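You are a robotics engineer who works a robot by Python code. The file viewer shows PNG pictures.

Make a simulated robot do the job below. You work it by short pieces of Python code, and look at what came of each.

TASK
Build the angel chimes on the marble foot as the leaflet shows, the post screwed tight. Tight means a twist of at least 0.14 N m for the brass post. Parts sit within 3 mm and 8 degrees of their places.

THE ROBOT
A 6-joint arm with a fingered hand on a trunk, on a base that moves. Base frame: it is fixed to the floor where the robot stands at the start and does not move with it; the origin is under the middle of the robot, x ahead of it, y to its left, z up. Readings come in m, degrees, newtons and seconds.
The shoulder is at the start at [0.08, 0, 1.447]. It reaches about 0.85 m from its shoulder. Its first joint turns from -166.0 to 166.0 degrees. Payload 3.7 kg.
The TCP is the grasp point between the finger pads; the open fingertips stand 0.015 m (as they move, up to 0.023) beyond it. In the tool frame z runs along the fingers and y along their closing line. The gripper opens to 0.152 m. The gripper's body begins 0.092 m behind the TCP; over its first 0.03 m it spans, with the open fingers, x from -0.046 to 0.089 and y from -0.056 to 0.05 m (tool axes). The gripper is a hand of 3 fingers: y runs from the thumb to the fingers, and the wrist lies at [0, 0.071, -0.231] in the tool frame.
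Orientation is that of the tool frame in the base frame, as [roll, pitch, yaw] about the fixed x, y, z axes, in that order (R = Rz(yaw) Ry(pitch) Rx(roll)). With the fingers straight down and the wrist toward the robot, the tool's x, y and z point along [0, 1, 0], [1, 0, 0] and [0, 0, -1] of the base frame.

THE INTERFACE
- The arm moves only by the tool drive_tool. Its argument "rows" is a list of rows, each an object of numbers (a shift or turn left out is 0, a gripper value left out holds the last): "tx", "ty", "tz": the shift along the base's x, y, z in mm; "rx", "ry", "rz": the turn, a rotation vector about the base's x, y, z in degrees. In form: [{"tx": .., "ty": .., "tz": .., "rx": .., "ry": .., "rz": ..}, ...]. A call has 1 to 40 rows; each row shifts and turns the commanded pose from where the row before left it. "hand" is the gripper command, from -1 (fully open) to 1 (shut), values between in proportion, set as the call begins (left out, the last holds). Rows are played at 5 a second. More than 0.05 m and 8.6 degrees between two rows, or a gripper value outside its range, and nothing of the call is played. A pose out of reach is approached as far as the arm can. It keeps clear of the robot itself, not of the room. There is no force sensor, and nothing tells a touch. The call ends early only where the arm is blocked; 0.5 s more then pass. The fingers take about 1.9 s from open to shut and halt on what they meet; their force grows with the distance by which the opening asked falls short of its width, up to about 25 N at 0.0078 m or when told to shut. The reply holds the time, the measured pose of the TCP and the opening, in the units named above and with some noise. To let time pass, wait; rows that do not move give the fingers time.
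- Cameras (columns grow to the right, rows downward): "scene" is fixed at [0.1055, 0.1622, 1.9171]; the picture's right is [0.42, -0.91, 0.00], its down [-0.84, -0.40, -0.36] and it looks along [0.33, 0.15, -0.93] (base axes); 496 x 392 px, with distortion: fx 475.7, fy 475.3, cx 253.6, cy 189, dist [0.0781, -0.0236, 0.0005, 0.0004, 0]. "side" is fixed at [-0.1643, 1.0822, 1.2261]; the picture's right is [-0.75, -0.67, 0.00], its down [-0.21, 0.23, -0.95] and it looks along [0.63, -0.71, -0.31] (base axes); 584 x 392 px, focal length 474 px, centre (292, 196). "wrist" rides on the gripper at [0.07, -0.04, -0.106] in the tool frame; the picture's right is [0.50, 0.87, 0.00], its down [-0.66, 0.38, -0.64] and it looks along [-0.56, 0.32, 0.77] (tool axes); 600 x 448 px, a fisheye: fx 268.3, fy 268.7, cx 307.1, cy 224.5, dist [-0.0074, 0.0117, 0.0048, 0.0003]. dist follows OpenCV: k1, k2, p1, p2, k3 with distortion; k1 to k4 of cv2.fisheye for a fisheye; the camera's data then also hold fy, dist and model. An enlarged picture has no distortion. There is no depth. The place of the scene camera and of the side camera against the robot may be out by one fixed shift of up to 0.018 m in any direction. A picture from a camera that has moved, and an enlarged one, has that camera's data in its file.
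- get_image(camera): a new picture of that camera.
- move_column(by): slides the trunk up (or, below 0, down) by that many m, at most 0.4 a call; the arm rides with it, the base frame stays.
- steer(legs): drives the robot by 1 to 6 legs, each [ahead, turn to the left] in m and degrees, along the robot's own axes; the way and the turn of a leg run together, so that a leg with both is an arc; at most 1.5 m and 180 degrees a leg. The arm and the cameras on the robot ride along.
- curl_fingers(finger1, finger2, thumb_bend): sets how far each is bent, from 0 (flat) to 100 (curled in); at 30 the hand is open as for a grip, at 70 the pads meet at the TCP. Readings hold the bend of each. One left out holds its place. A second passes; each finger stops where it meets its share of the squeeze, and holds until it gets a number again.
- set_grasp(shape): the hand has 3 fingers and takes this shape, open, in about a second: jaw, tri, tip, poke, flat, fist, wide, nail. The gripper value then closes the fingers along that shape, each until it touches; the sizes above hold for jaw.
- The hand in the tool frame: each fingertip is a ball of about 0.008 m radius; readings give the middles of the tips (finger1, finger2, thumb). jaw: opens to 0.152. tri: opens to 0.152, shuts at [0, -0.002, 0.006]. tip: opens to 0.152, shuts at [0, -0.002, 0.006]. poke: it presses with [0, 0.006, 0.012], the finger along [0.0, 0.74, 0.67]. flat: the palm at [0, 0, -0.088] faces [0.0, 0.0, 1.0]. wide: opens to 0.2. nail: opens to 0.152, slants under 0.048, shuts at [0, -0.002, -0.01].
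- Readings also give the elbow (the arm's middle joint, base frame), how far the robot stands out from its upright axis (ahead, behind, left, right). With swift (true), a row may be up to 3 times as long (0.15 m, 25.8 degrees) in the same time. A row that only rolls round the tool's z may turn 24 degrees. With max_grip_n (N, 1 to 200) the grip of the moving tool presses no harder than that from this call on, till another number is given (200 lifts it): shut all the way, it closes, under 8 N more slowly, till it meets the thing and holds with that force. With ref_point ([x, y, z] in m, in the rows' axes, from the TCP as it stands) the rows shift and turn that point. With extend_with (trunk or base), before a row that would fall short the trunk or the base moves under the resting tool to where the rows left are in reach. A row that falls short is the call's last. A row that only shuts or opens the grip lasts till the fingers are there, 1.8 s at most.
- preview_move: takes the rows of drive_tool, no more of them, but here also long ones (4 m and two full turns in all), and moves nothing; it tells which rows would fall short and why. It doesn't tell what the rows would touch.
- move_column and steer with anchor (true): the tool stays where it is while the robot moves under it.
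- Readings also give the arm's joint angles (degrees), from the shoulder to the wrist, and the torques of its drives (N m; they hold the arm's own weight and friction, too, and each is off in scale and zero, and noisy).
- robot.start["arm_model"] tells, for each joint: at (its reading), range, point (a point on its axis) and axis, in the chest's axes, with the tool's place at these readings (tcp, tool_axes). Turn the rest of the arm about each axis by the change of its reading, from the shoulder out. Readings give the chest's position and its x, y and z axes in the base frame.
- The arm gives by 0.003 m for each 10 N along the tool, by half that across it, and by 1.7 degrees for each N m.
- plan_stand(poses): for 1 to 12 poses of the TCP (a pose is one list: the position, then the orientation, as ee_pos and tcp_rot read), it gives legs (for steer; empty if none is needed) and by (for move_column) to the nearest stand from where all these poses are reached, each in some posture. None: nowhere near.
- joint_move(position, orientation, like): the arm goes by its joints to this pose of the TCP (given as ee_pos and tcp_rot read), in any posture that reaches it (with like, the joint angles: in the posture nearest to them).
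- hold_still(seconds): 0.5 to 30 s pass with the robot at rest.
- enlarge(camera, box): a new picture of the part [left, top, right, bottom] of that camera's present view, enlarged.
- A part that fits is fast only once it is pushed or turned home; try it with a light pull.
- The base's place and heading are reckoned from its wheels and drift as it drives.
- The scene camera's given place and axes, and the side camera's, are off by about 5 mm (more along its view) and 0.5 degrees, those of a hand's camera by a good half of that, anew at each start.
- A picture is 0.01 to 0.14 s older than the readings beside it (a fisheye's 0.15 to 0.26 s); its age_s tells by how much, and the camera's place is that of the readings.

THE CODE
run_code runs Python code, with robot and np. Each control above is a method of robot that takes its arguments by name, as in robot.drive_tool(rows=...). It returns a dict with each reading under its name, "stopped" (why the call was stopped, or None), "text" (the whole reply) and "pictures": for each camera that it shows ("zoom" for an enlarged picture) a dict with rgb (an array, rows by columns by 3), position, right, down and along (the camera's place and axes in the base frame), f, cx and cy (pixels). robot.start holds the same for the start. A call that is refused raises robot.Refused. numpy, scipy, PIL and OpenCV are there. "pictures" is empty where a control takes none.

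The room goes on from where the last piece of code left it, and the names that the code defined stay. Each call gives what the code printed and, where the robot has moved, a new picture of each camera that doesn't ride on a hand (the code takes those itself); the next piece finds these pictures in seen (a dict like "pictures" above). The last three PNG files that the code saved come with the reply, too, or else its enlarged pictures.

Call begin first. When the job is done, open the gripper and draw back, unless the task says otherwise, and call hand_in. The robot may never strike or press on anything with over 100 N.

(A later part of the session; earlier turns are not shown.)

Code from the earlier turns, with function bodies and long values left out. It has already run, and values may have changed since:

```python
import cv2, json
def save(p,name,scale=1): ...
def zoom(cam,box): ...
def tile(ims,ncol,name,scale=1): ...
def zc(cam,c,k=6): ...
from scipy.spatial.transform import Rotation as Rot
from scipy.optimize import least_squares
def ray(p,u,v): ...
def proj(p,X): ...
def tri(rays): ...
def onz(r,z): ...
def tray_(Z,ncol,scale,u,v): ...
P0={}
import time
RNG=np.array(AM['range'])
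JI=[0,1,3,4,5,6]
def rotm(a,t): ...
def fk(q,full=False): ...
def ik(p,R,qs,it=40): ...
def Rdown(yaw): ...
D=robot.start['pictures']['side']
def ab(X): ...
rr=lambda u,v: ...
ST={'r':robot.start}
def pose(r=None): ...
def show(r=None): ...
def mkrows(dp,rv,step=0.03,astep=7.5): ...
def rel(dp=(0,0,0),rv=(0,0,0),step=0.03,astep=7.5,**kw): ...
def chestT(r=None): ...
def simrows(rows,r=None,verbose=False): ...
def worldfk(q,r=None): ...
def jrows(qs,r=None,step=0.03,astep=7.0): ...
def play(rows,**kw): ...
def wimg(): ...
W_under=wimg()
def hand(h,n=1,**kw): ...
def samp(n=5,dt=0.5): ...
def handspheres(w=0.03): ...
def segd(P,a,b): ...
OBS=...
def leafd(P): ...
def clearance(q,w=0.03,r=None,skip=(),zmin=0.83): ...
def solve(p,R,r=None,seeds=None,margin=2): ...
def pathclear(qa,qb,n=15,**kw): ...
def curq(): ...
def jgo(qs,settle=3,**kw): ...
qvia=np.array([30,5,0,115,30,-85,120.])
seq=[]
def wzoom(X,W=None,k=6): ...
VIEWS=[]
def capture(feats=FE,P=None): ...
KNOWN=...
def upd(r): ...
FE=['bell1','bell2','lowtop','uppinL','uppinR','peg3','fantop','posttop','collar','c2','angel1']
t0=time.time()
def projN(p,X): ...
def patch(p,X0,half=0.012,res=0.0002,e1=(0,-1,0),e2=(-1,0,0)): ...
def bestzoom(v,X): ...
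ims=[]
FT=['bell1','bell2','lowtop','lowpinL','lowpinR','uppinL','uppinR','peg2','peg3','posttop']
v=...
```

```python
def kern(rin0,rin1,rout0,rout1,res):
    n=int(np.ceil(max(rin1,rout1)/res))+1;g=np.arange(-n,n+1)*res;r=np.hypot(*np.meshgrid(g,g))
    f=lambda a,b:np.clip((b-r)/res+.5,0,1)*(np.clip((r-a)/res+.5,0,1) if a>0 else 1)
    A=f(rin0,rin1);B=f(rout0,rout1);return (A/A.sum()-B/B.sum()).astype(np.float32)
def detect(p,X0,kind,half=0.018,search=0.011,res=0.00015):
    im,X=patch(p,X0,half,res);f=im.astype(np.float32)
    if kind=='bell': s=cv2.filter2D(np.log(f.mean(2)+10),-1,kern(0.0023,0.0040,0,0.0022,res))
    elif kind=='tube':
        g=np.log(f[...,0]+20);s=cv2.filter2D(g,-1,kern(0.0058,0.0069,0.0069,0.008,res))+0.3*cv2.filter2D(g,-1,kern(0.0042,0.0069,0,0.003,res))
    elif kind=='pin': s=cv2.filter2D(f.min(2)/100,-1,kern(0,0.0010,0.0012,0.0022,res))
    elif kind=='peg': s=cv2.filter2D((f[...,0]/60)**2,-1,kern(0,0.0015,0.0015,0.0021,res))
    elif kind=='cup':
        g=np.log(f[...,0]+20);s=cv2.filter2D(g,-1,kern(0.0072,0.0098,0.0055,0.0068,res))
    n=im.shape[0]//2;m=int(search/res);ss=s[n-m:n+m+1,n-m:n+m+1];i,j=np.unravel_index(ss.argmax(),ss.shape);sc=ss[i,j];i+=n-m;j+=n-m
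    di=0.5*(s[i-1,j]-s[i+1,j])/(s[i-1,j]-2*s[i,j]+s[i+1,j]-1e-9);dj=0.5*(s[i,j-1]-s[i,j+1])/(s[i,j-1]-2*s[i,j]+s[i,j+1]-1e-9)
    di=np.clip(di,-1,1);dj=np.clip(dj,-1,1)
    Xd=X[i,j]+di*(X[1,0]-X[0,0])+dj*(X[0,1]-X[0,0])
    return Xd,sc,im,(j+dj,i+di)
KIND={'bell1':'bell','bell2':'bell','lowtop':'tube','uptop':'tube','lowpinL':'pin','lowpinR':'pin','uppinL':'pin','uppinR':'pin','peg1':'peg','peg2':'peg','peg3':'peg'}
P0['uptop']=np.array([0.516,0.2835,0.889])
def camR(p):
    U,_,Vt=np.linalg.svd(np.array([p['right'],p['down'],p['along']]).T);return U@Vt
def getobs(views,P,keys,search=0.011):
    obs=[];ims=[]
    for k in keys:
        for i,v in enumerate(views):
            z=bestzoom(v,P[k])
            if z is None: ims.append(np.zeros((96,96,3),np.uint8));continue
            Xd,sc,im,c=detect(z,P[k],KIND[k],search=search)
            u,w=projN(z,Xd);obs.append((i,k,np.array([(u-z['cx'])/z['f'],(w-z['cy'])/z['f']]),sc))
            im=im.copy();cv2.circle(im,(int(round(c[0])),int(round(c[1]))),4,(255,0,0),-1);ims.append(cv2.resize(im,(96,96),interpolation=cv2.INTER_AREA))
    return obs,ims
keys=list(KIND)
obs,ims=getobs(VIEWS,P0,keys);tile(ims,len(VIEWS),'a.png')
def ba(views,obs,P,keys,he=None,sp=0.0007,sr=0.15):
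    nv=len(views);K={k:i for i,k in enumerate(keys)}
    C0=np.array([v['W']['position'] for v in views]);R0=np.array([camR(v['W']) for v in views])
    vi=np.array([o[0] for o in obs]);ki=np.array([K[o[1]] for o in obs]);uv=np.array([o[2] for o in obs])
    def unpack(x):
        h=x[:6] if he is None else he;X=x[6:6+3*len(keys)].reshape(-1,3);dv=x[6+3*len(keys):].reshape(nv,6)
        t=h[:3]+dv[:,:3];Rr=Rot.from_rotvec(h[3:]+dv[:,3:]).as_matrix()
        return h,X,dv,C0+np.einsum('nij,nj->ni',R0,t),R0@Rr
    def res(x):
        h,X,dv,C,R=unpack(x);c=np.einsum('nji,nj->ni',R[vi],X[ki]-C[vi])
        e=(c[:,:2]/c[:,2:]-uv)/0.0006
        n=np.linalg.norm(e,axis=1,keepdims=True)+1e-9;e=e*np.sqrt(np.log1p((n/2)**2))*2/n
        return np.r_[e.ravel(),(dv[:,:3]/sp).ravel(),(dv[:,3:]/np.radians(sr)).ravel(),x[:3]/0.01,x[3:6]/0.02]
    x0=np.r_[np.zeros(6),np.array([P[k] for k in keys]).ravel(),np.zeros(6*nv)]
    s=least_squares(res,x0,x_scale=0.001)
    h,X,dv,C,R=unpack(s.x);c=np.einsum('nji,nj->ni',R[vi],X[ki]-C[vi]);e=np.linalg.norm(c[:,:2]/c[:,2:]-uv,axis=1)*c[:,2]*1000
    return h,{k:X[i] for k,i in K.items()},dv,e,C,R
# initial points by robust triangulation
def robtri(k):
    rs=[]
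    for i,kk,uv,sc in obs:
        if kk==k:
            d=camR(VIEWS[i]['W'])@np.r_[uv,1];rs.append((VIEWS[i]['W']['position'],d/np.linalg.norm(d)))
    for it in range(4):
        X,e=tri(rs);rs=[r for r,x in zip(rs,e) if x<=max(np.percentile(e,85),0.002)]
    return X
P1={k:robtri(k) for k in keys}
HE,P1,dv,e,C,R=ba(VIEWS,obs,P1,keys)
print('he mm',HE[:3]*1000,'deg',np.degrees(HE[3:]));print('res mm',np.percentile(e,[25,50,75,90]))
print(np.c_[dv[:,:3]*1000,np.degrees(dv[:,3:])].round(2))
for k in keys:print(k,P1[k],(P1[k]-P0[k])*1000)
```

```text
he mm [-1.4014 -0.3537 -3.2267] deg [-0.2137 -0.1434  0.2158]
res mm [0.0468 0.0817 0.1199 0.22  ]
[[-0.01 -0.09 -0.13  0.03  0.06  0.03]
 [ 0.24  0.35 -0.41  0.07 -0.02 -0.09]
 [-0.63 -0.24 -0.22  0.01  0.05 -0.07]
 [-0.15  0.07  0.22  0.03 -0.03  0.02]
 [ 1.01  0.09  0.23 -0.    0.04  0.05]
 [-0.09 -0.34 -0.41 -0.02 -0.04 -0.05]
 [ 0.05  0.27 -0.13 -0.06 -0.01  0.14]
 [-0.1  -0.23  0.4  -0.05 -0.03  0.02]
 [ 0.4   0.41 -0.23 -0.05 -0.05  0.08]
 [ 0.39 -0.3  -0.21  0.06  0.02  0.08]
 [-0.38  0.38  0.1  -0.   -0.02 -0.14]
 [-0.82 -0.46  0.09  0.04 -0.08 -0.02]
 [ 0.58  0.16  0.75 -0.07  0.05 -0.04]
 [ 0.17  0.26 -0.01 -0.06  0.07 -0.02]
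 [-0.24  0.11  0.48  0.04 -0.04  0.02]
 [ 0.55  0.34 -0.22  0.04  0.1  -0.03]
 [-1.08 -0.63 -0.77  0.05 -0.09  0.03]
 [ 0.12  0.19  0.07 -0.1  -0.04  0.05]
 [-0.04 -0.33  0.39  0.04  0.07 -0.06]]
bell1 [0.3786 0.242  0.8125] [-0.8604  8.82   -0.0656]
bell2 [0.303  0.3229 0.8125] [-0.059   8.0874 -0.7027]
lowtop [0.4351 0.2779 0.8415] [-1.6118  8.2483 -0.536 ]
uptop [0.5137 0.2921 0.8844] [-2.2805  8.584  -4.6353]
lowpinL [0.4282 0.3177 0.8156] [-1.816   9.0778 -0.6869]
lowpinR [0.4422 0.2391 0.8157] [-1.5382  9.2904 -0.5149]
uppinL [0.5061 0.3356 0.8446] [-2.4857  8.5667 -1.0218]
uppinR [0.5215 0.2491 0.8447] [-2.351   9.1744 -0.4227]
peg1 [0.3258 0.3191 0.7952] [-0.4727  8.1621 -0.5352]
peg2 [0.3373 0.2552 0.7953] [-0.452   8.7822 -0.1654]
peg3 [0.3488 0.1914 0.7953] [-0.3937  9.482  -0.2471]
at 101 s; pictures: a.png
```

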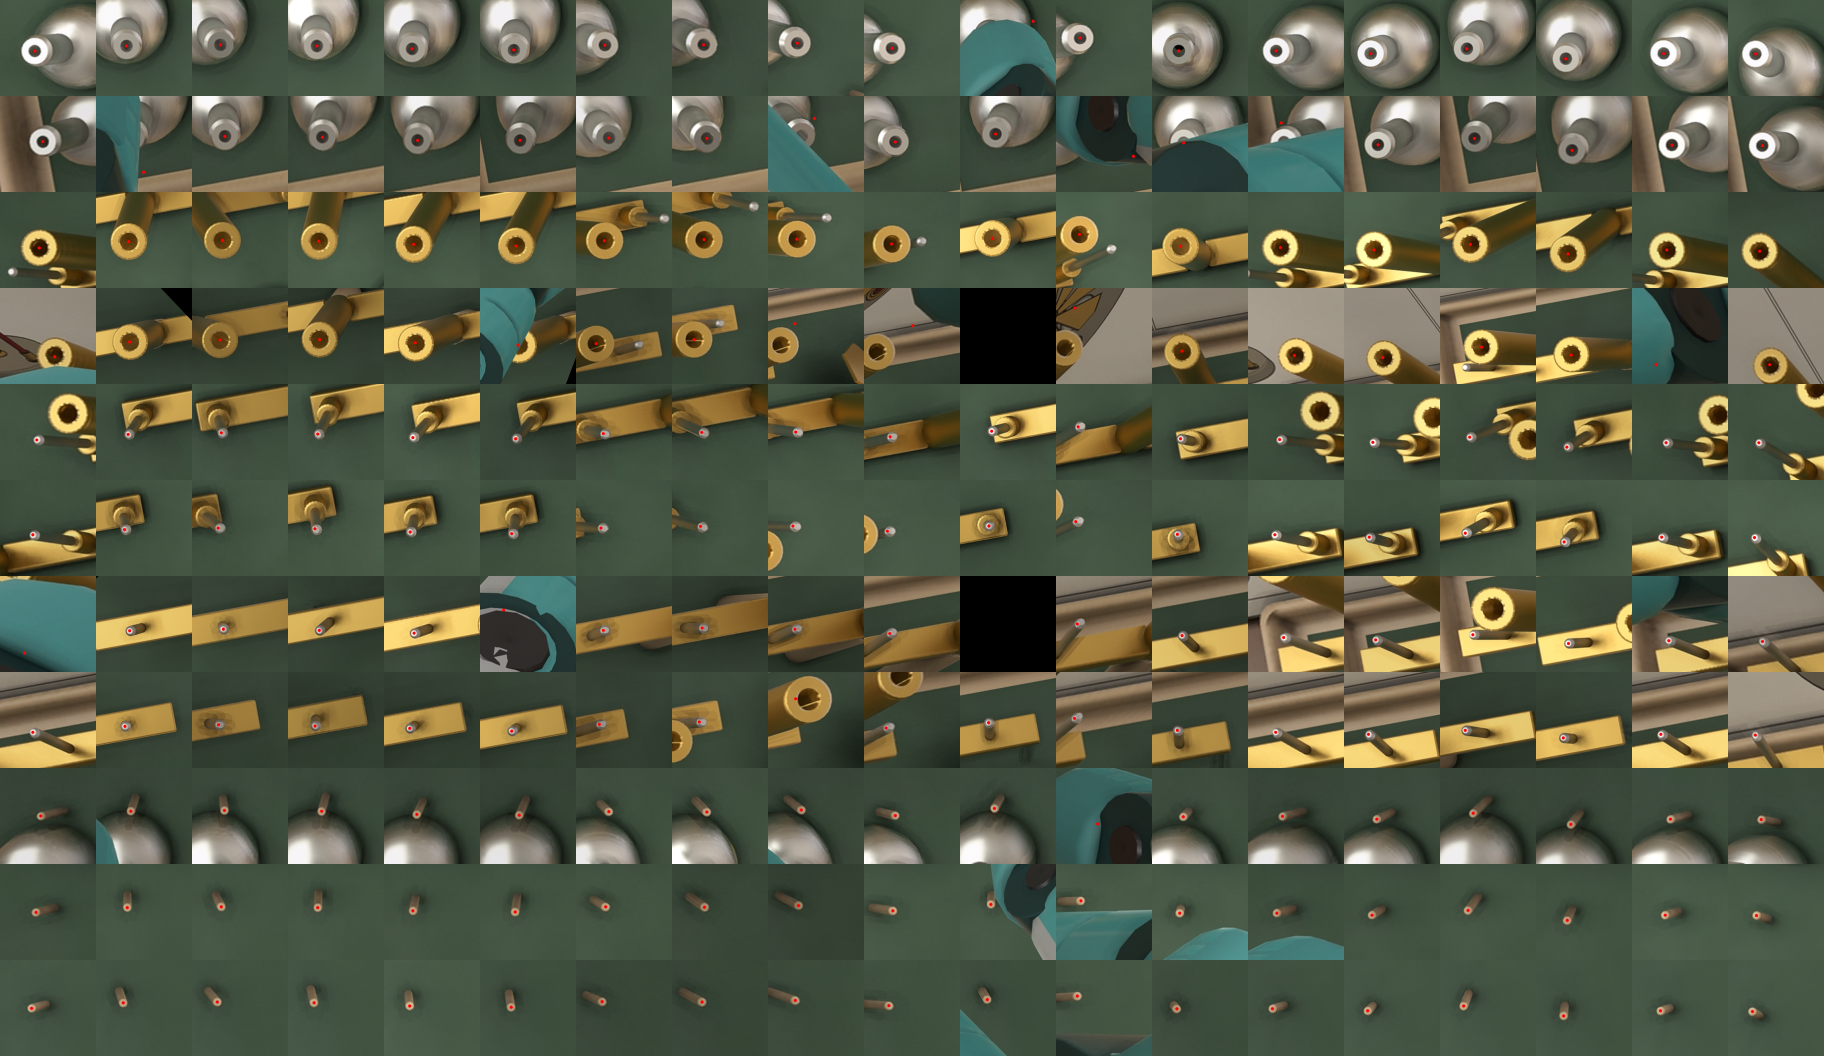

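```python
def setpose(p,C_,R_):
    p=dict(p);p['position']=np.array(C_);p['right'],p['down'],p['along']=R_[:,0],R_[:,1],R_[:,2];return p
def fixW(p):
    R0=camR(p);return setpose(p,p['position']+R0@HE[:3],R0@Rot.from_rotvec(HE[3:]).as_matrix())
VW=[]
for v,c_,r_ in zip(VIEWS,C,R):
    VW.append({'W':setpose(v['W'],c_,r_),'Z':{k:setpose(z,c_,r_) for k,z in v['Z'].items()}})
def vpatch(p,X0,hw,hh,res,grid=None,axis=(0,0,1)):
    axis=np.array(axis,float);d=np.array(X0)-p['position'];e1=np.cross(d,axis);e1/=np.linalg.norm(e1)
    gx=np.arange(-int(hw/res),int(hw/res)+1)*res;gz=np.arange(-int(hh/res),int(hh/res)+1)*res
    X=np.array(X0)+gx[None,:,None]*e1-gz[:,None,None]*axis
    u,v=projN(p,X);im=cv2.remap(p['rgb'],u.astype(np.float32),v.astype(np.float32),cv2.INTER_CUBIC,borderValue=0)
    if grid:
        im=im.copy();cx=len(gx)//2;cy=len(gz)//2
        im[::4,cx]=(0,255,255)
        for k in range(-int(hh/grid),int(hh/grid)+1):
            y=int(round(cy+k*grid/res))
            if 0<=y<im.shape[0]: im[y,:(14 if k==0 else 6)]=(0,255,255);im[y,-(14 if k==0 else 6):]=(0,255,255);im[y,cx-1:cx+2]=(255,0,255)
    return im,X,e1
off=np.array([-0.0015,0.0105,-0.0005])
for k in ['fantop','posttop','collar','c1','c2','c3','angel1']:P1[k]=P0[k]+off
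ims=[]
for k,dz in [('posttop',0),('collar',0),('fantop',0),('c2',0),('angel1',-0.005)]:
    for v in VW:
        z=bestzoom(v,P1[k])
        ims.append(vpatch(z,P1[k]+[0,0,dz],0.0125,0.02,0.00025,0.005)[0] if z else np.zeros((10,10,3),np.uint8))
tile(ims,len(VIEWS),'a.png')
```

```text
at 101 s; pictures: a.png
```

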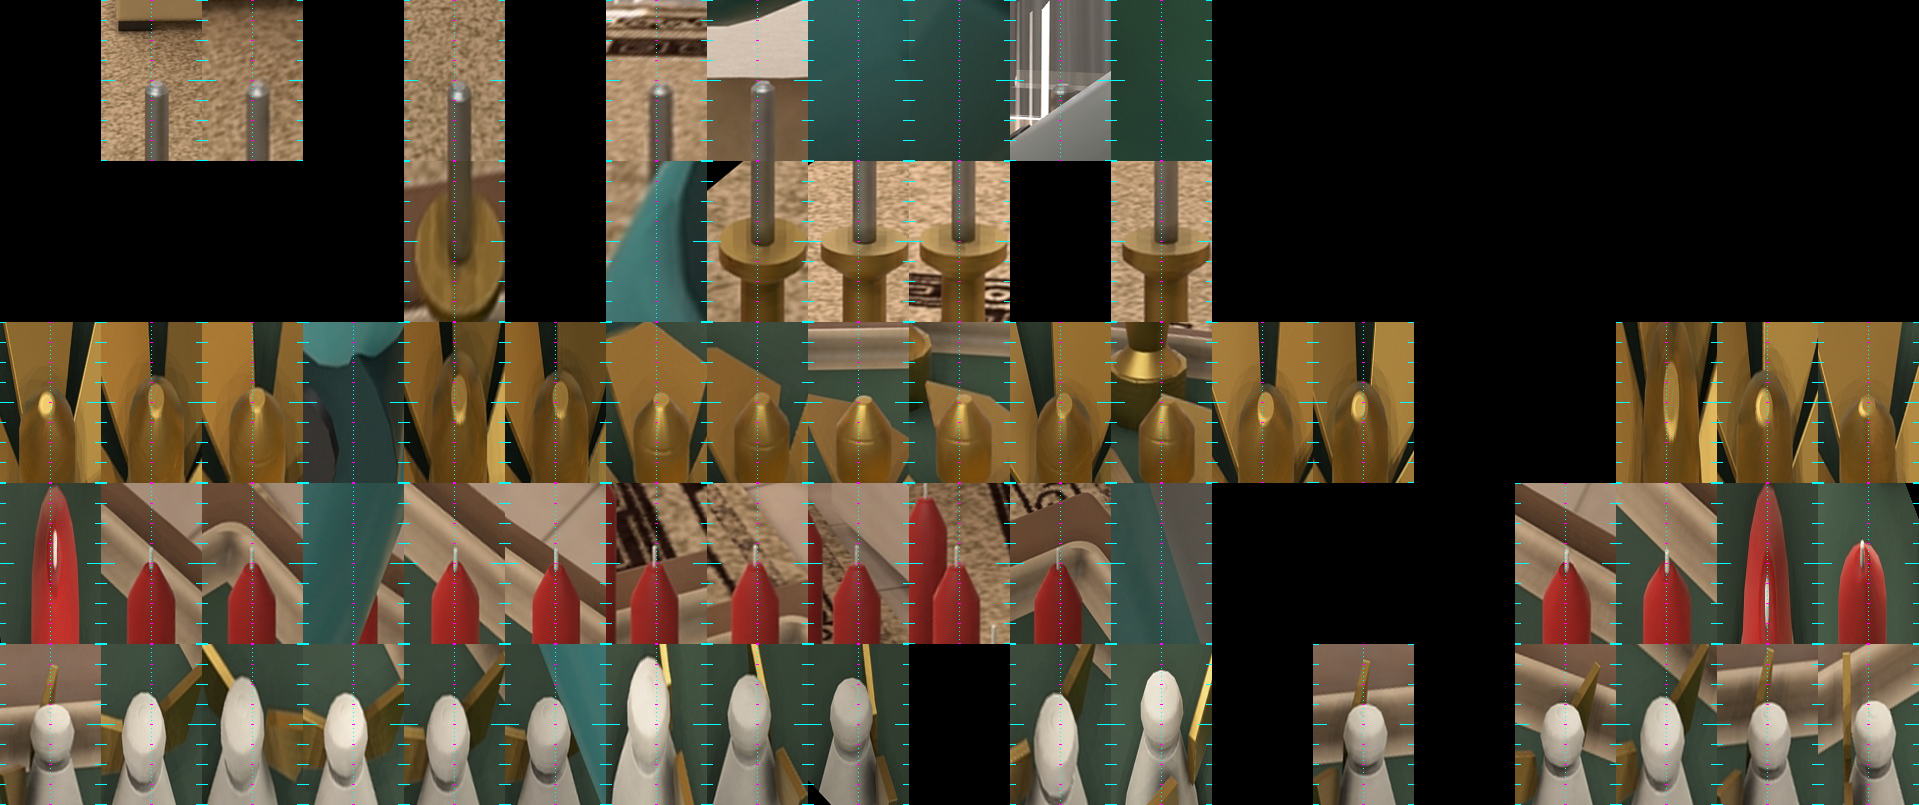

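```python
def yawrange(r,dz,sgn=1,lim=3):
    p=np.array([0.08+r,0,dz]);q=np.array([0,30,0,60,10*sgn,-40,165*sgn],float);ok_=[]
    for k in range(2,180,3):
        yaw=-90+sgn*k;q2,ok=ik(p,Rdown(yaw),q,30)
        if ok and all(RNG[j,0]+lim<q2[j]<RNG[j,1]-lim for j in JI) and q2[3]>12: ok_.append(k);q=q2
        elif ok_:break
    return (ok_[0],ok_[-1]) if ok_ else None
for r in [0.53,0.55,0.567,0.58,0.59,0.60,0.61]:
    print(r,[(dz,yawrange(r,dz)) for dz in (-0.5,-0.45,-0.4,-0.35,-0.3,-0.25,-0.2,-0.15,-0.1)])
Wu=fixW(W_under)
for nm,uv in {'legfoot':(470,142),'lowshelfFR':(430,205),'upshelfFR':(402,262),'x':(372,345)}.items():
    o,d=ray(Wu,uv[0]/1.7,uv[1]/1.7)
    print(nm,[(z,ab(onz((o,d),z)).round(3).tolist()) for z in (0,0.1,0.15,0.2,0.3,0.4,0.5,0.6)])
```

```text
0.53 [(-0.5, (11, 98)), (-0.45, (11, 119)), (-0.4, (11, 101)), (-0.35, (14, 83)), (-0.3, (14, 71)), (-0.25, (17, 56)), (-0.2, (20, 35)), (-0.15, None), (-0.1, None)]
0.55 [(-0.5, (11, 83)), (-0.45, (11, 101)), (-0.4, (11, 116)), (-0.35, (14, 95)), (-0.3, (14, 80)), (-0.25, (17, 68)), (-0.2, (17, 53)), (-0.15, (20, 32)), (-0.1, None)]
0.567 [(-0.5, (8, 68)), (-0.45, (11, 86)), (-0.4, (11, 101)), (-0.35, (14, 110)), (-0.3, (14, 89)), (-0.25, (14, 77)), (-0.2, (17, 65)), (-0.15, (17, 53)), (-0.1, (20, 38))]
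0.58 [(-0.5, (8, 56)), (-0.45, (11, 74)), (-0.4, (11, 89)), (-0.35, (14, 98)), (-0.3, (14, 104)), (-0.25, (14, 86)), (-0.2, (17, 74)), (-0.15, (17, 65)), (-0.1, (17, 59))]
0.59 [(-0.5, (8, 47)), (-0.45, (11, 68)), (-0.4, (11, 80)), (-0.35, (11, 89)), (-0.3, (14, 98)), (-0.25, (14, 98)), (-0.2, (17, 86)), (-0.15, (17, 77)), (-0.1, (17, 74))]
0.6 [(-0.5, (8, 38)), (-0.45, (11, 59)), (-0.4, (11, 74)), (-0.35, (11, 83)), (-0.3, (14, 89)), (-0.25, (14, 92)), (-0.2, (14, 89)), (-0.15, (17, 86)), (-0.1, (17, 80))]
0.61 [(-0.5, (8, 23)), (-0.45, (11, 50)), (-0.4, (11, 65)), (-0.35, (11, 74)), (-0.3, (14, 80)), (-0.25, (14, 83)), (-0.2, (14, 83)), (-0.15, (14, 77)), (-0.1, (17, 71))]
legfoot [(0, [0.084, -0.966]), (0.1, [0.092, -0.991]), (0.15, [0.096, -1.004]), (0.2, [0.101, -1.017]), (0.3, [0.109, -1.042]), (0.4, [0.118, -1.068]), (0.5, [0.126, -1.093]), (0.6, [0.135, -1.119])]
lowshelfFR [(0, [0.052, -0.784]), (0.1, [0.064, -0.828]), (0.15, [0.07, -0.849]), (0.2, [0.075, -0.871]), (0.3, [0.087, -0.914]), (0.4, [0.099, -0.958]), (0.5, [0.11, -1.001]), (0.6, [0.122, -1.044])]
upshelfFR [(0, [0.01, -0.611]), (0.1, [0.026, -0.671]), (0.15, [0.033, -0.701]), (0.2, [0.041, -0.731]), (0.3, [0.057, -0.792]), (0.4, [0.073, -0.852]), (0.5, [0.089, -0.912]), (0.6, [0.104, -0.973])]
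x [(0, [-0.082, -0.316]), (0.1, [-0.057, -0.405]), (0.15, [-0.045, -0.45]), (0.2, [-0.032, -0.494]), (0.3, [-0.008, -0.584]), (0.4, [0.017, -0.673]), (0.5, [0.042, -0.762]), (0.6, [0.067, -0.851])]
at 101 s; pictures: none, as the robot has not moved
```

```python
def goto(p,R,w=0.04,minc=0.015,skip=(),zmin=0.83,check=True,seeds=None,**kw):
    qs=solve(p,R,seeds=seeds or [curq()]) or solve(p,R)
    if not qs: raise Exception('no IK')
    q=min(qs,key=lambda q:np.abs(q-curq()).max())
    c=pathclear(curq(),q,n=30,w=w,skip=skip,zmin=zmin)
    if check and c[0]<minc: raise Exception('clearance %s'%(c,))
    jgo([q],**kw);return fine(p,R)
def fine(p,R,step=0.02,settle=3,**kw):
    p0,R0=pose();rv=np.degrees(Rot.from_matrix(R@R0.T).as_rotvec())
    return play(mkrows(np.array(p)-p0,rv,step)+[{}]*settle,**kw)
OBS['post']=([0.555,0.004,0.78],[0.555,0.004,1.001],0.004)
post=np.array([0.5548,0.004,1.001])
hand(0.3)
PV=[]
for p,yaw in [([0.53,0.0,1.045],-110),([0.535,0.02,1.045],-170)]:
    goto(p,Rdown(yaw),w=0.06);upd(robot.hold_still(seconds=0.5));show()
    W=wimg();PV.append([fixW(wzoom(post-[0,0,dz],W)) for dz in (0.01,0.135,0.2)]+[fixW(W)])
ims=[]
for v in PV:
    ims+=[vpatch(v[0],post-[0,0,0.01],0.02,0.025,0.0001,0.005)[0],vpatch(v[1],post-[0,0,0.135],0.02,0.025,0.0001,0.005)[0],v[2]['rgb'][50:550,100:500],v[3]['rgb'][:,100:500]]
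tile(ims,4,'a.png')
```

```text
Traceback (most recent call last):
  File "code21", line 17, in <module>
    goto(p,Rdown(yaw),w=0.06);upd(robot.hold_still(seconds=0.5));show()
    ~~~~^^^^^^^^^^^^^^^^^^^^^
  File "code21", line 7, in goto
    if check and c[0]<minc: raise Exception('clearance %s'%(c,))
                            ^^^^^^^^^^^^^^^^^^^^^^^^^^^^^^^^^^^^
Exception: clearance (np.float64(0.009893897005892811), 'post')
at 104 s; pictures: scene, side
```

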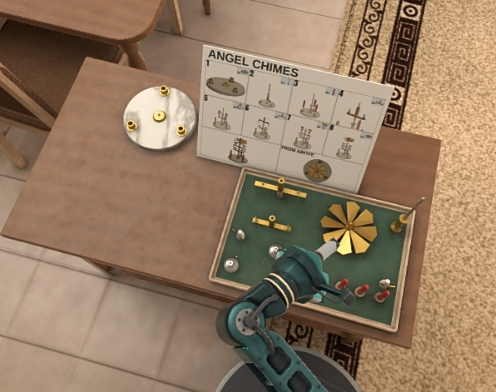

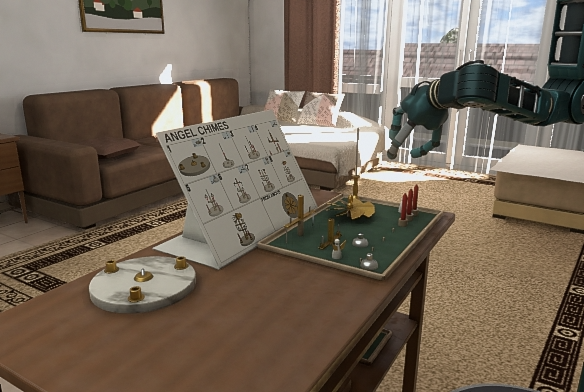

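```python
goto([0.48,0.04,1.065],Rdown(-115),w=0.06);show()
PV=[]
for p,yaw in [([0.55,0.0,1.05],-110),([0.545,0.01,1.05],-175)]:
    goto(p,Rdown(yaw),w=0.06);upd(robot.hold_still(seconds=0.5));show()
    W=wimg();PV.append([fixW(wzoom(post-[0,0,dz],W)) for dz in (0.01,0.135,0.2)]+[fixW(W)])
ims=[]
for v in PV:
    ims+=[vpatch(v[0],post-[0,0,0.01],0.02,0.025,0.0001,0.005)[0],vpatch(v[1],post-[0,0,0.135],0.02,0.025,0.0001,0.005)[0],v[2]['rgb'][50:550,100:500],v[3]['rgb'][:,100:500]]
tile(ims,4,'a.png')
```

```text
t 107.6 p [0.4803, 0.039, 1.0635] rot [179.8, 0.4, -114.6] w 0.0543 q [-11.2, 16.7, 0.0, 118.2, -22.2, -99.9, -154.8] chest [0.0006, -0.0007, 1.4515] base [-0.0001, 0.0026, -0.1]
t 110.3 p [0.5501, -0.0009, 1.0505] rot [179.6, 0.1, -109.9] w 0.0543 q [-3.3, 24.4, 0.0, 101.6, -14.6, -88.6, -161.3] chest [0.0005, -0.0006, 1.4515] base [-0.0001, 0.0026, -0.1]
Traceback (most recent call last):
  File "code22", line 5, in <module>
    goto(p,Rdown(yaw),w=0.06);upd(robot.hold_still(seconds=0.5));show()
    ~~~~^^^^^^^^^^^^^^^^^^^^^
  File "code21", line 4, in goto
    if not qs: raise Exception('no IK')
               ^^^^^^^^^^^^^^^^^^^^^^^^
Exception: no IK
at 110 s; pictures: scene, side, 397_zoom.png, 398_zoom.png, 399_zoom.png
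```

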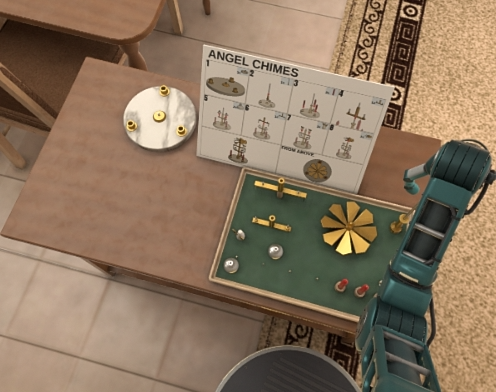

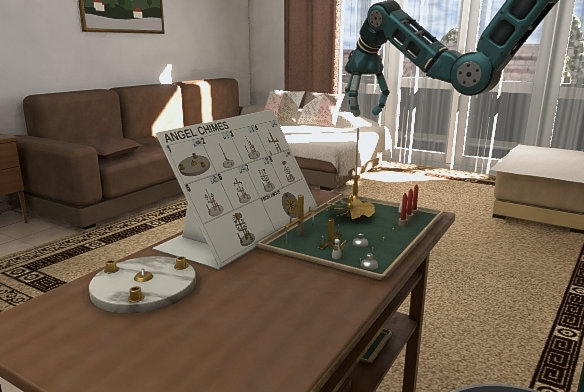

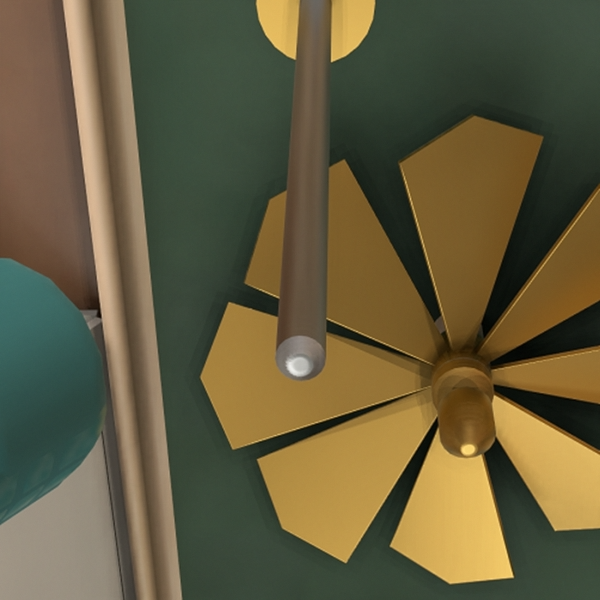

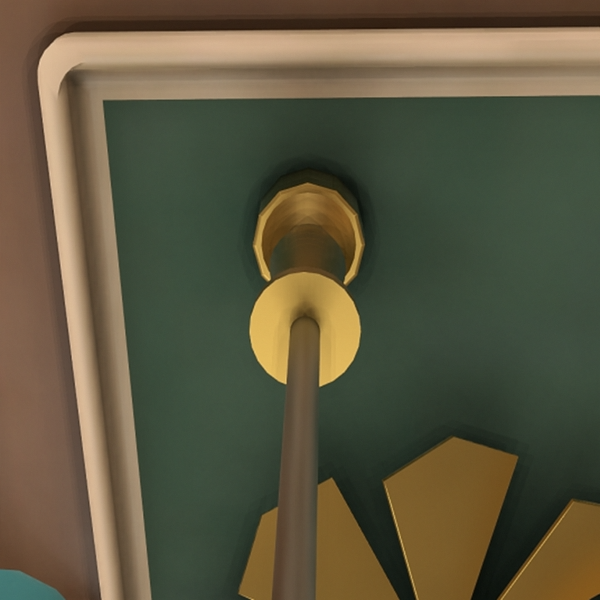

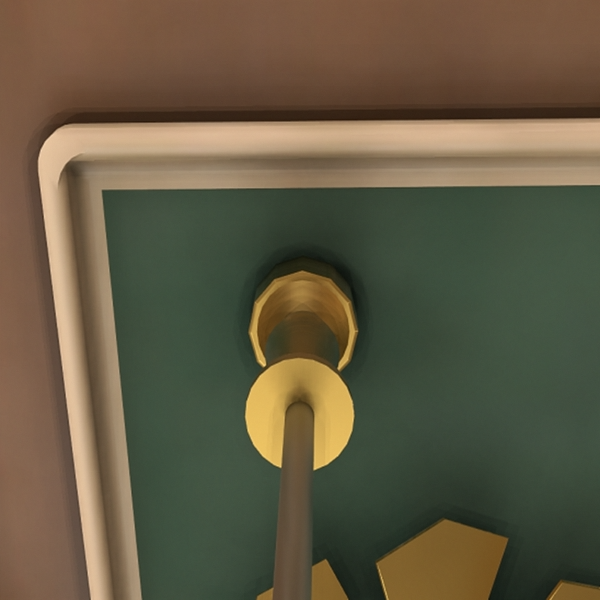

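```python
goto([0.555,0.004,1.03],Rdown(-160),w=0.06);upd(robot.hold_still(seconds=0.5));show()
W=wimg();PV.append([fixW(wzoom(post-[0,0,dz],W)) for dz in (0.01,0.135,0.2)]+[fixW(W)])
def mark(im,res,rs=()):
    im=im.copy();n=im.shape[0]//2;m=im.shape[1]//2
    im[n,::4]=(0,255,255);im[::4,m]=(0,255,255)
    for r_ in rs:
        for a in np.linspace(0,2*np.pi,int(max(24,r_/res*1.5)),endpoint=False):
            y=int(round(n+r_/res*np.sin(a)));x=int(round(m+r_/res*np.cos(a)))
            if 0<=y<im.shape[0] and 0<=x<im.shape[1]:im[y,x]=(255,0,255)
    return im
ims=[]
for v in PV:
    ims+=[mark(patch(v[0],post,0.0075,0.00005)[0],0.00005,[0.0012]),mark(patch(v[1],post-[0,0,0.135],0.015,0.0001)[0],0.0001,[0.011]),vpatch(v[0],post-[0,0,0.01],0.015,0.015,0.0001,0.005)[0],vpatch(v[1],post-[0,0,0.135],0.015,0.015,0.0001,0.005)[0]]
tile(ims,4,'a.png')
```

```text
t 114.0 p [0.5538, 0.0042, 1.0307] rot [-179.5, -0.3, -160.2] w 0.0543 q [-9.2, 30.9, 0.0, 85.2, -41.0, -103.3, -115.4] chest [0.0005, -0.0005, 1.4515] base [-0.0001, 0.0026, -0.1]
at 114 s; pictures: scene, side, a.png
```

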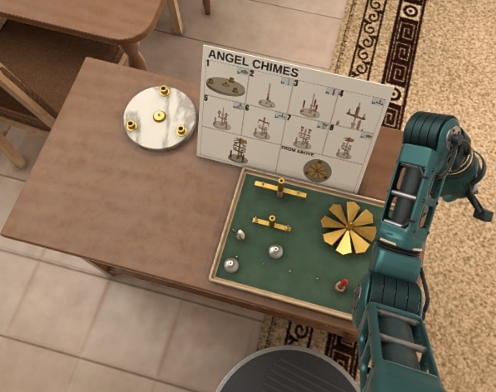

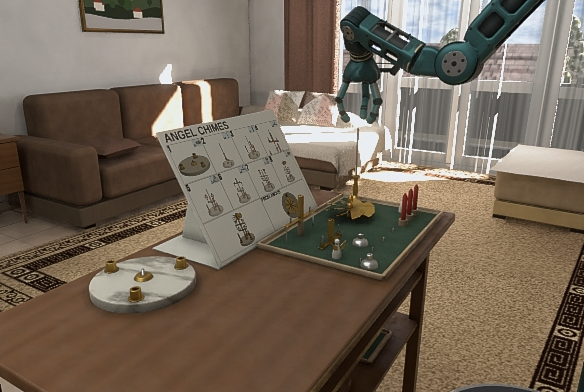

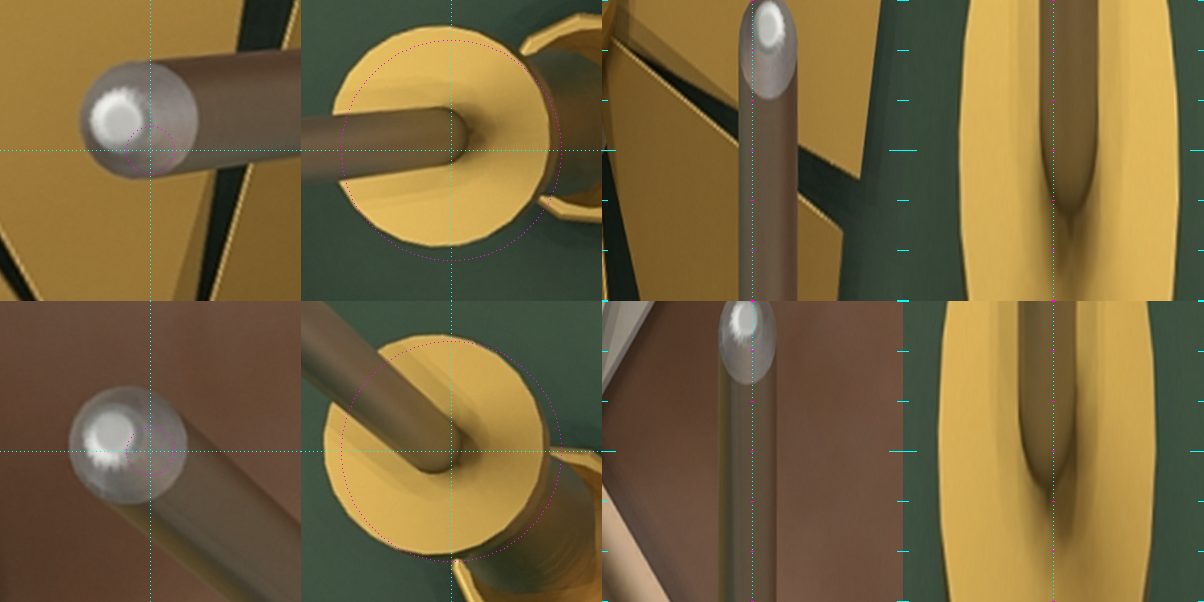

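```python
post=np.array([0.5556,0.0055,1.001])
def lin(p,R=None,step=0.02,settle=3,test=True,**kw):
    p0,R0=pose();R=R0 if R is None else R
    rv=np.degrees(Rot.from_matrix(R@R0.T).as_rotvec());rows=mkrows(np.array(p)-p0,rv,step)
    if test:
        o=simrows(rows)
        if not all(x[0] for x in o):raise Exception('lin: IK fails at rows %s'%[i for i,x in enumerate(o) if not x[0]])
    return play(rows+[{}]*settle,**kw)
lin([post[0],post[1],1.03],Rdown(-130));hand(0.6,2)
lin([post[0],post[1],0.945],Rdown(-130),step=0.012);show()
upd(robot.hold_still(seconds=0.5));print(ST['r']['joint torques'],ST['r']['fingertips'])
W=wimg();z=fixW(wzoom(pose()[0]+[0,0,-0.006],W,3))
tile([z,zc('side',proj(D,post-[0,0,0.06]),4)],2,'a.png')
```

```text
t 119.6 p [0.5553, 0.005, 0.9454] rot [179.9, 0.1, -129.8] w 0.0307 q [-6.8, 22.1, 0.0, 81.7, -28.7, -75.7, -133.2] chest [0.0004, -0.0006, 1.4515] base [-0.0001, 0.0026, -0.1]
[1.37, 9.06, -2.31, 3.38, -0.55, 0.42, 0.04] [[0.0208, 0.0122, 0.0057], [-0.02, 0.0111, 0.0059], [0.0002, -0.0232, 0.0058]]
at 120 s; pictures: scene, side, a.png
```

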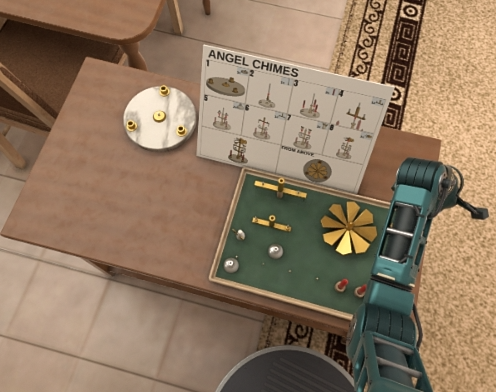

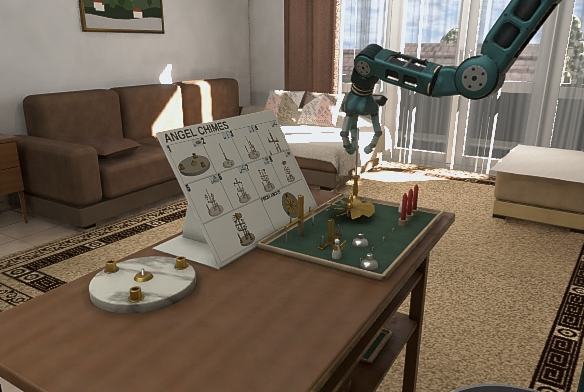

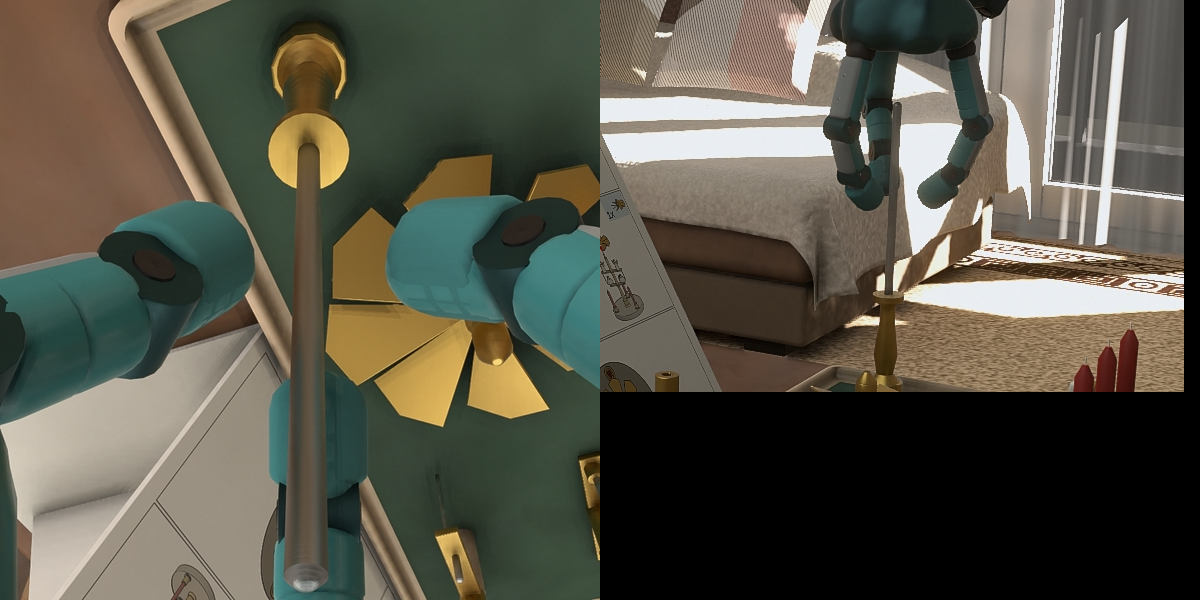

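```python
p,R=pose()
for dz in (-0.055,0,0.006,0.08,0.14):
    print(dz,'toolaxis',np.array(projN(z,p+R@[0,0,dz])).round(1),'post',np.array(projN(z,np.r_[post[:2],p[2]-dz])).round(1))
for t in ST['r']['fingertips']:print(np.array(projN(z,p+R@t)).round(1))
print(z['f'],z['cx'],z['cy'])
im=z['rgb'].copy()
for dz in np.arange(-0.055,0.16,0.005):
    u,v=projN(z,p+R@[0,0,dz]);cv2.circle(im,(int(round(u)),int(round(v))),1,(255,0,0),-1)
for t in ST['r']['fingertips']:
    X=p+R@t;u,v=projN(z,X);cv2.circle(im,(int(round(u)),int(round(v))),int(0.008*z['f']/np.linalg.norm(X-z['position'])),(255,255,0),1)
save(im,'a.png',1.6)
```

```text
-0.055 toolaxis [311.5 579.2] post [309.4 582.3]
0 toolaxis [311.2 327.2] post [309.5 329.6]
0.006 toolaxis [311.1 308.7] post [309.6 311. ]
0.08 toolaxis [311.  150.5] post [309.6 151.8]
0.14 toolaxis [310.9  75.7] post [309.7  76.4]
[424.9 256.4]
[309.6 395.9]
[202.5 257.4]
729.8 310.1 371.6
at 120 s; pictures: a.png
```

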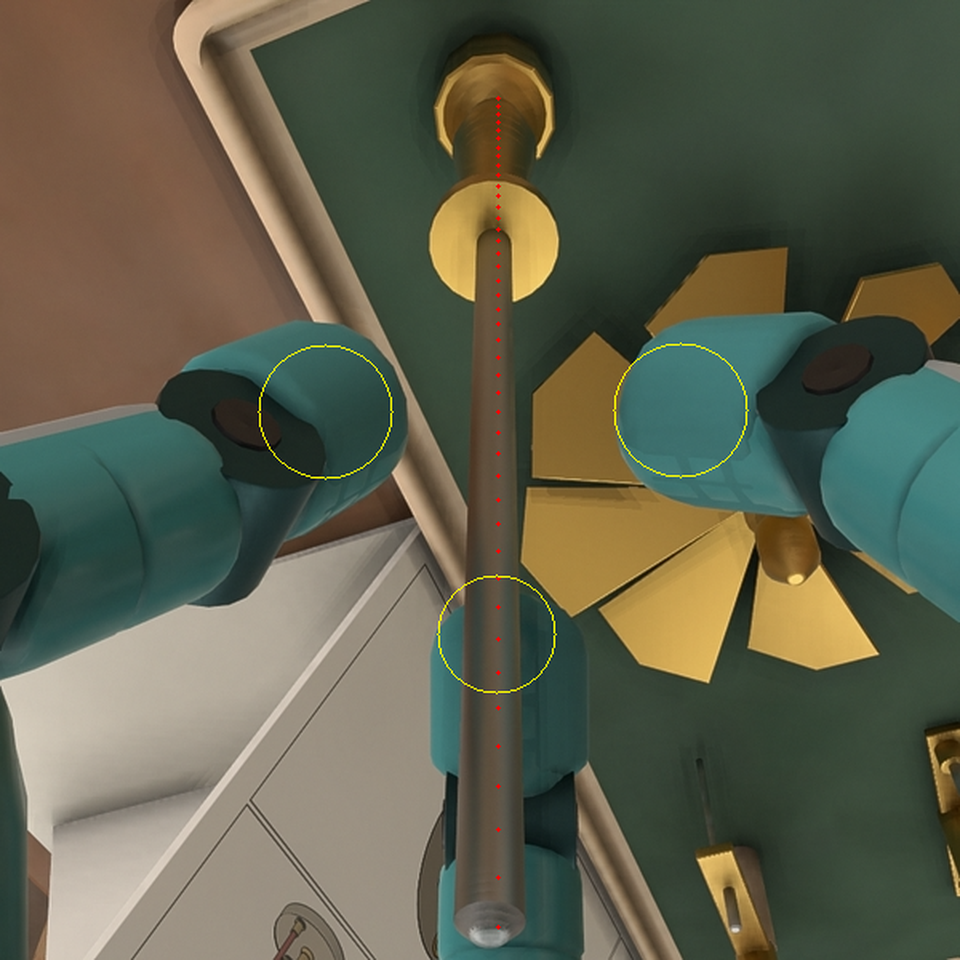

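```python
rt=np.array(z['right']);rt[2]=0
rel(-0.002*rt);hand(0.6,3);show()
def wz(box=(207,124,407,324)): return fixW(zoom('wrist',box))
zA=wz((217,100,397,390))
hand(0.8,3);print(ST['r']['gripper_width'])
r=hand(1,6,max_grip_n=5);show();print(r['fingertips'],r['bend'])
zB=wz((217,100,397,390))
tile([zA,zB],2,'a.png',1.6)
```

```text
t 121.3 p [0.5574, 0.0037, 0.9464] rot [179.9, 0.1, -129.8] w 0.0307 q [-6.7, 22.5, 0.0, 80.9, -28.7, -75.3, -133.1] chest [0.0005, -0.0006, 1.4515] base [-0.0001, 0.0026, -0.1]
0.0159
t 124.3 p [0.5573, 0.0037, 0.9462] rot [179.9, 0.1, -129.8] w 0.0012 q [-6.7, 22.5, 0.0, 80.9, -28.7, -75.3, -133.1] chest [0.0006, -0.0006, 1.4515] base [-0.0001, 0.0026, -0.1]
[[0.0084, 0.0053, 0.0062], [-0.0078, 0.0051, 0.0065], [0.0007, -0.0081, 0.0062]] [69.0, 70.0, 70.0]
at 124 s; pictures: scene, side, a.png
```

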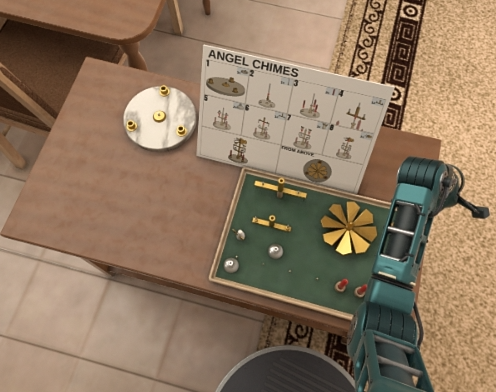

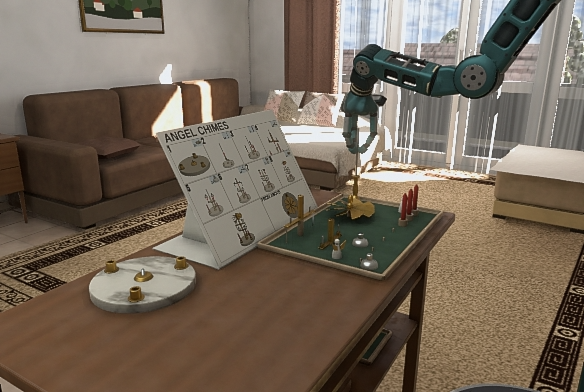

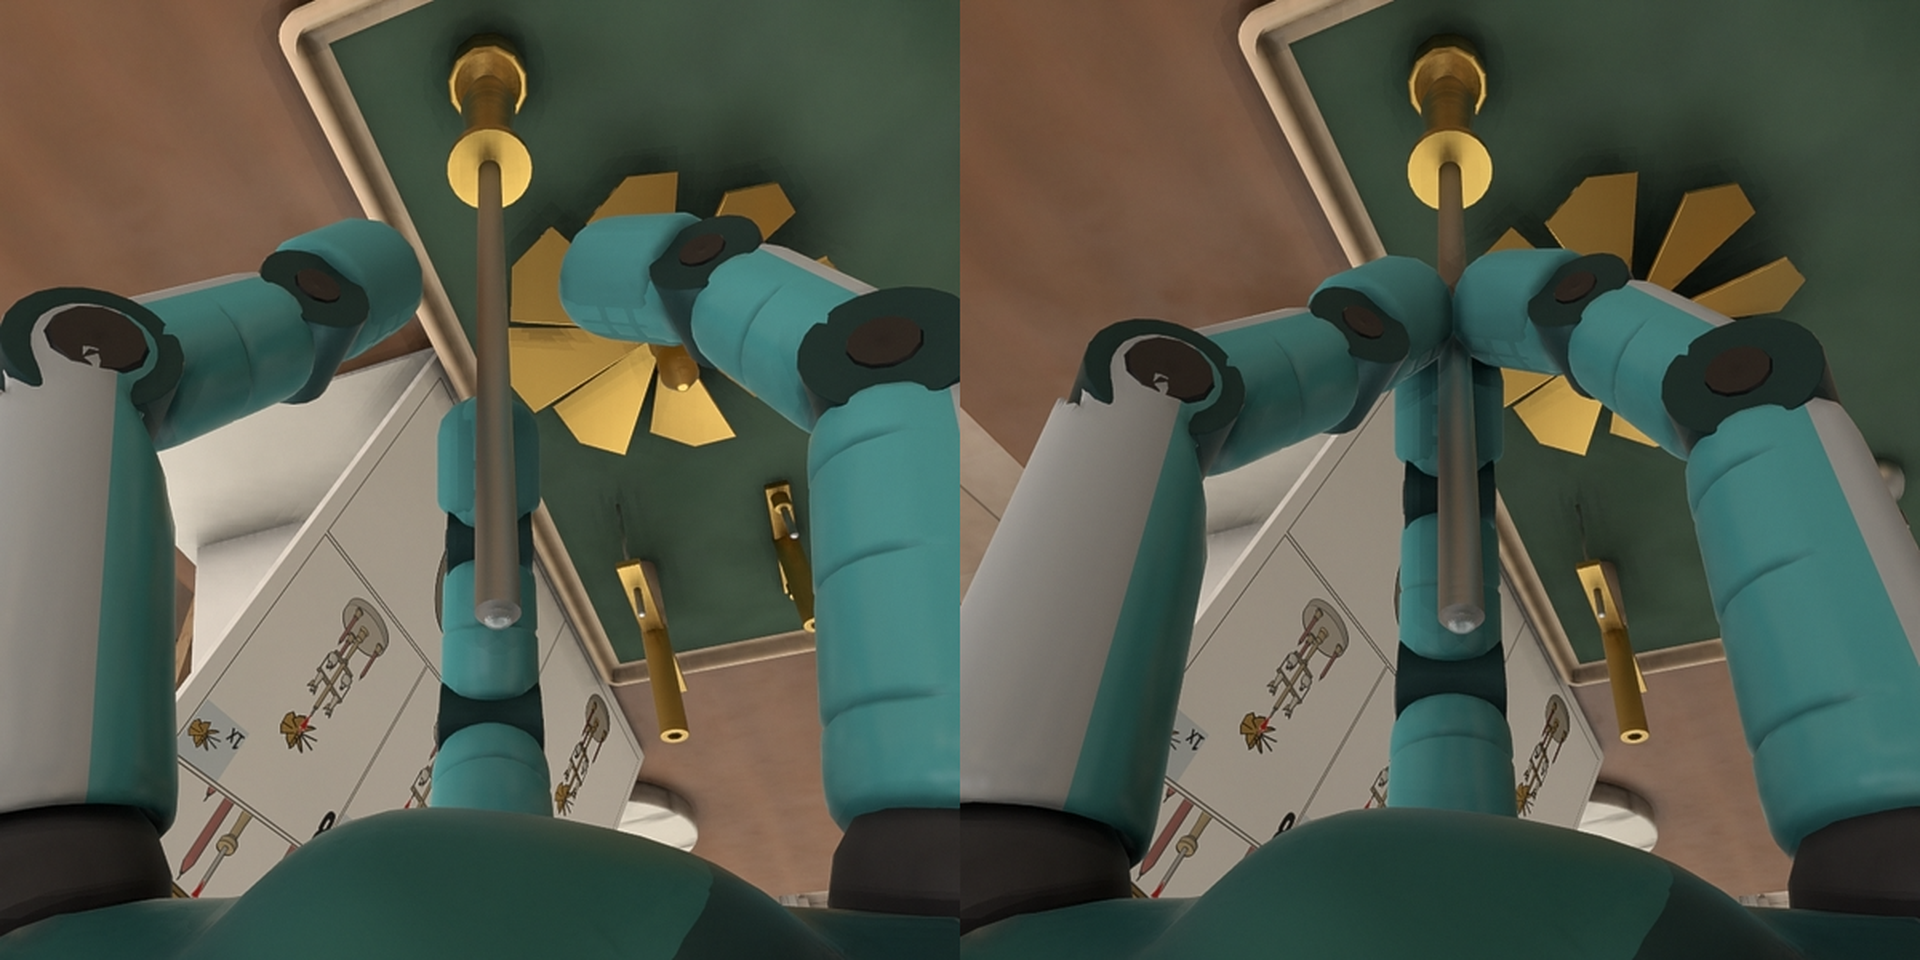

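```python
def tq(n=6):
    L=[upd(robot.hold_still(seconds=0.5))['joint torques'] for i in range(n)];return np.mean(L,0)
r=hand(1,4,max_grip_n=200);print(r['gripper_width'],r['fingertips'])
zC=wz((217,100,397,390))
print(tq())
rel([0,0,0.025],step=0.004);hand(1,3);show();print(tq())
zD=wz((217,100,397,390))
tile([zC,zD,zc('side',proj(D,post-[0,0,0.14]),5)],3,'a.png',1.05)
```

```text
0.0013 [[0.0078, 0.0032, 0.0065], [-0.0076, 0.0034, 0.0055], [0.0003, -0.0074, 0.0047]]
[ 1.305   9.6967 -2.22    3.8167 -0.6383  0.515   0.0383]
t 132.6 p [0.5583, 0.0058, 0.9714] rot [179.9, 0.1, -129.8] w 0.0018 q [-6.7, 23.5, 0.0, 85.0, -28.2, -79.8, -135.6] chest [0.0007, -0.0006, 1.4515] base [-0.0001, 0.0026, -0.1]
[ 1.29    9.8083 -2.235   3.7417 -0.6283  0.52    0.0383]
at 136 s; pictures: scene, side, a.png
```

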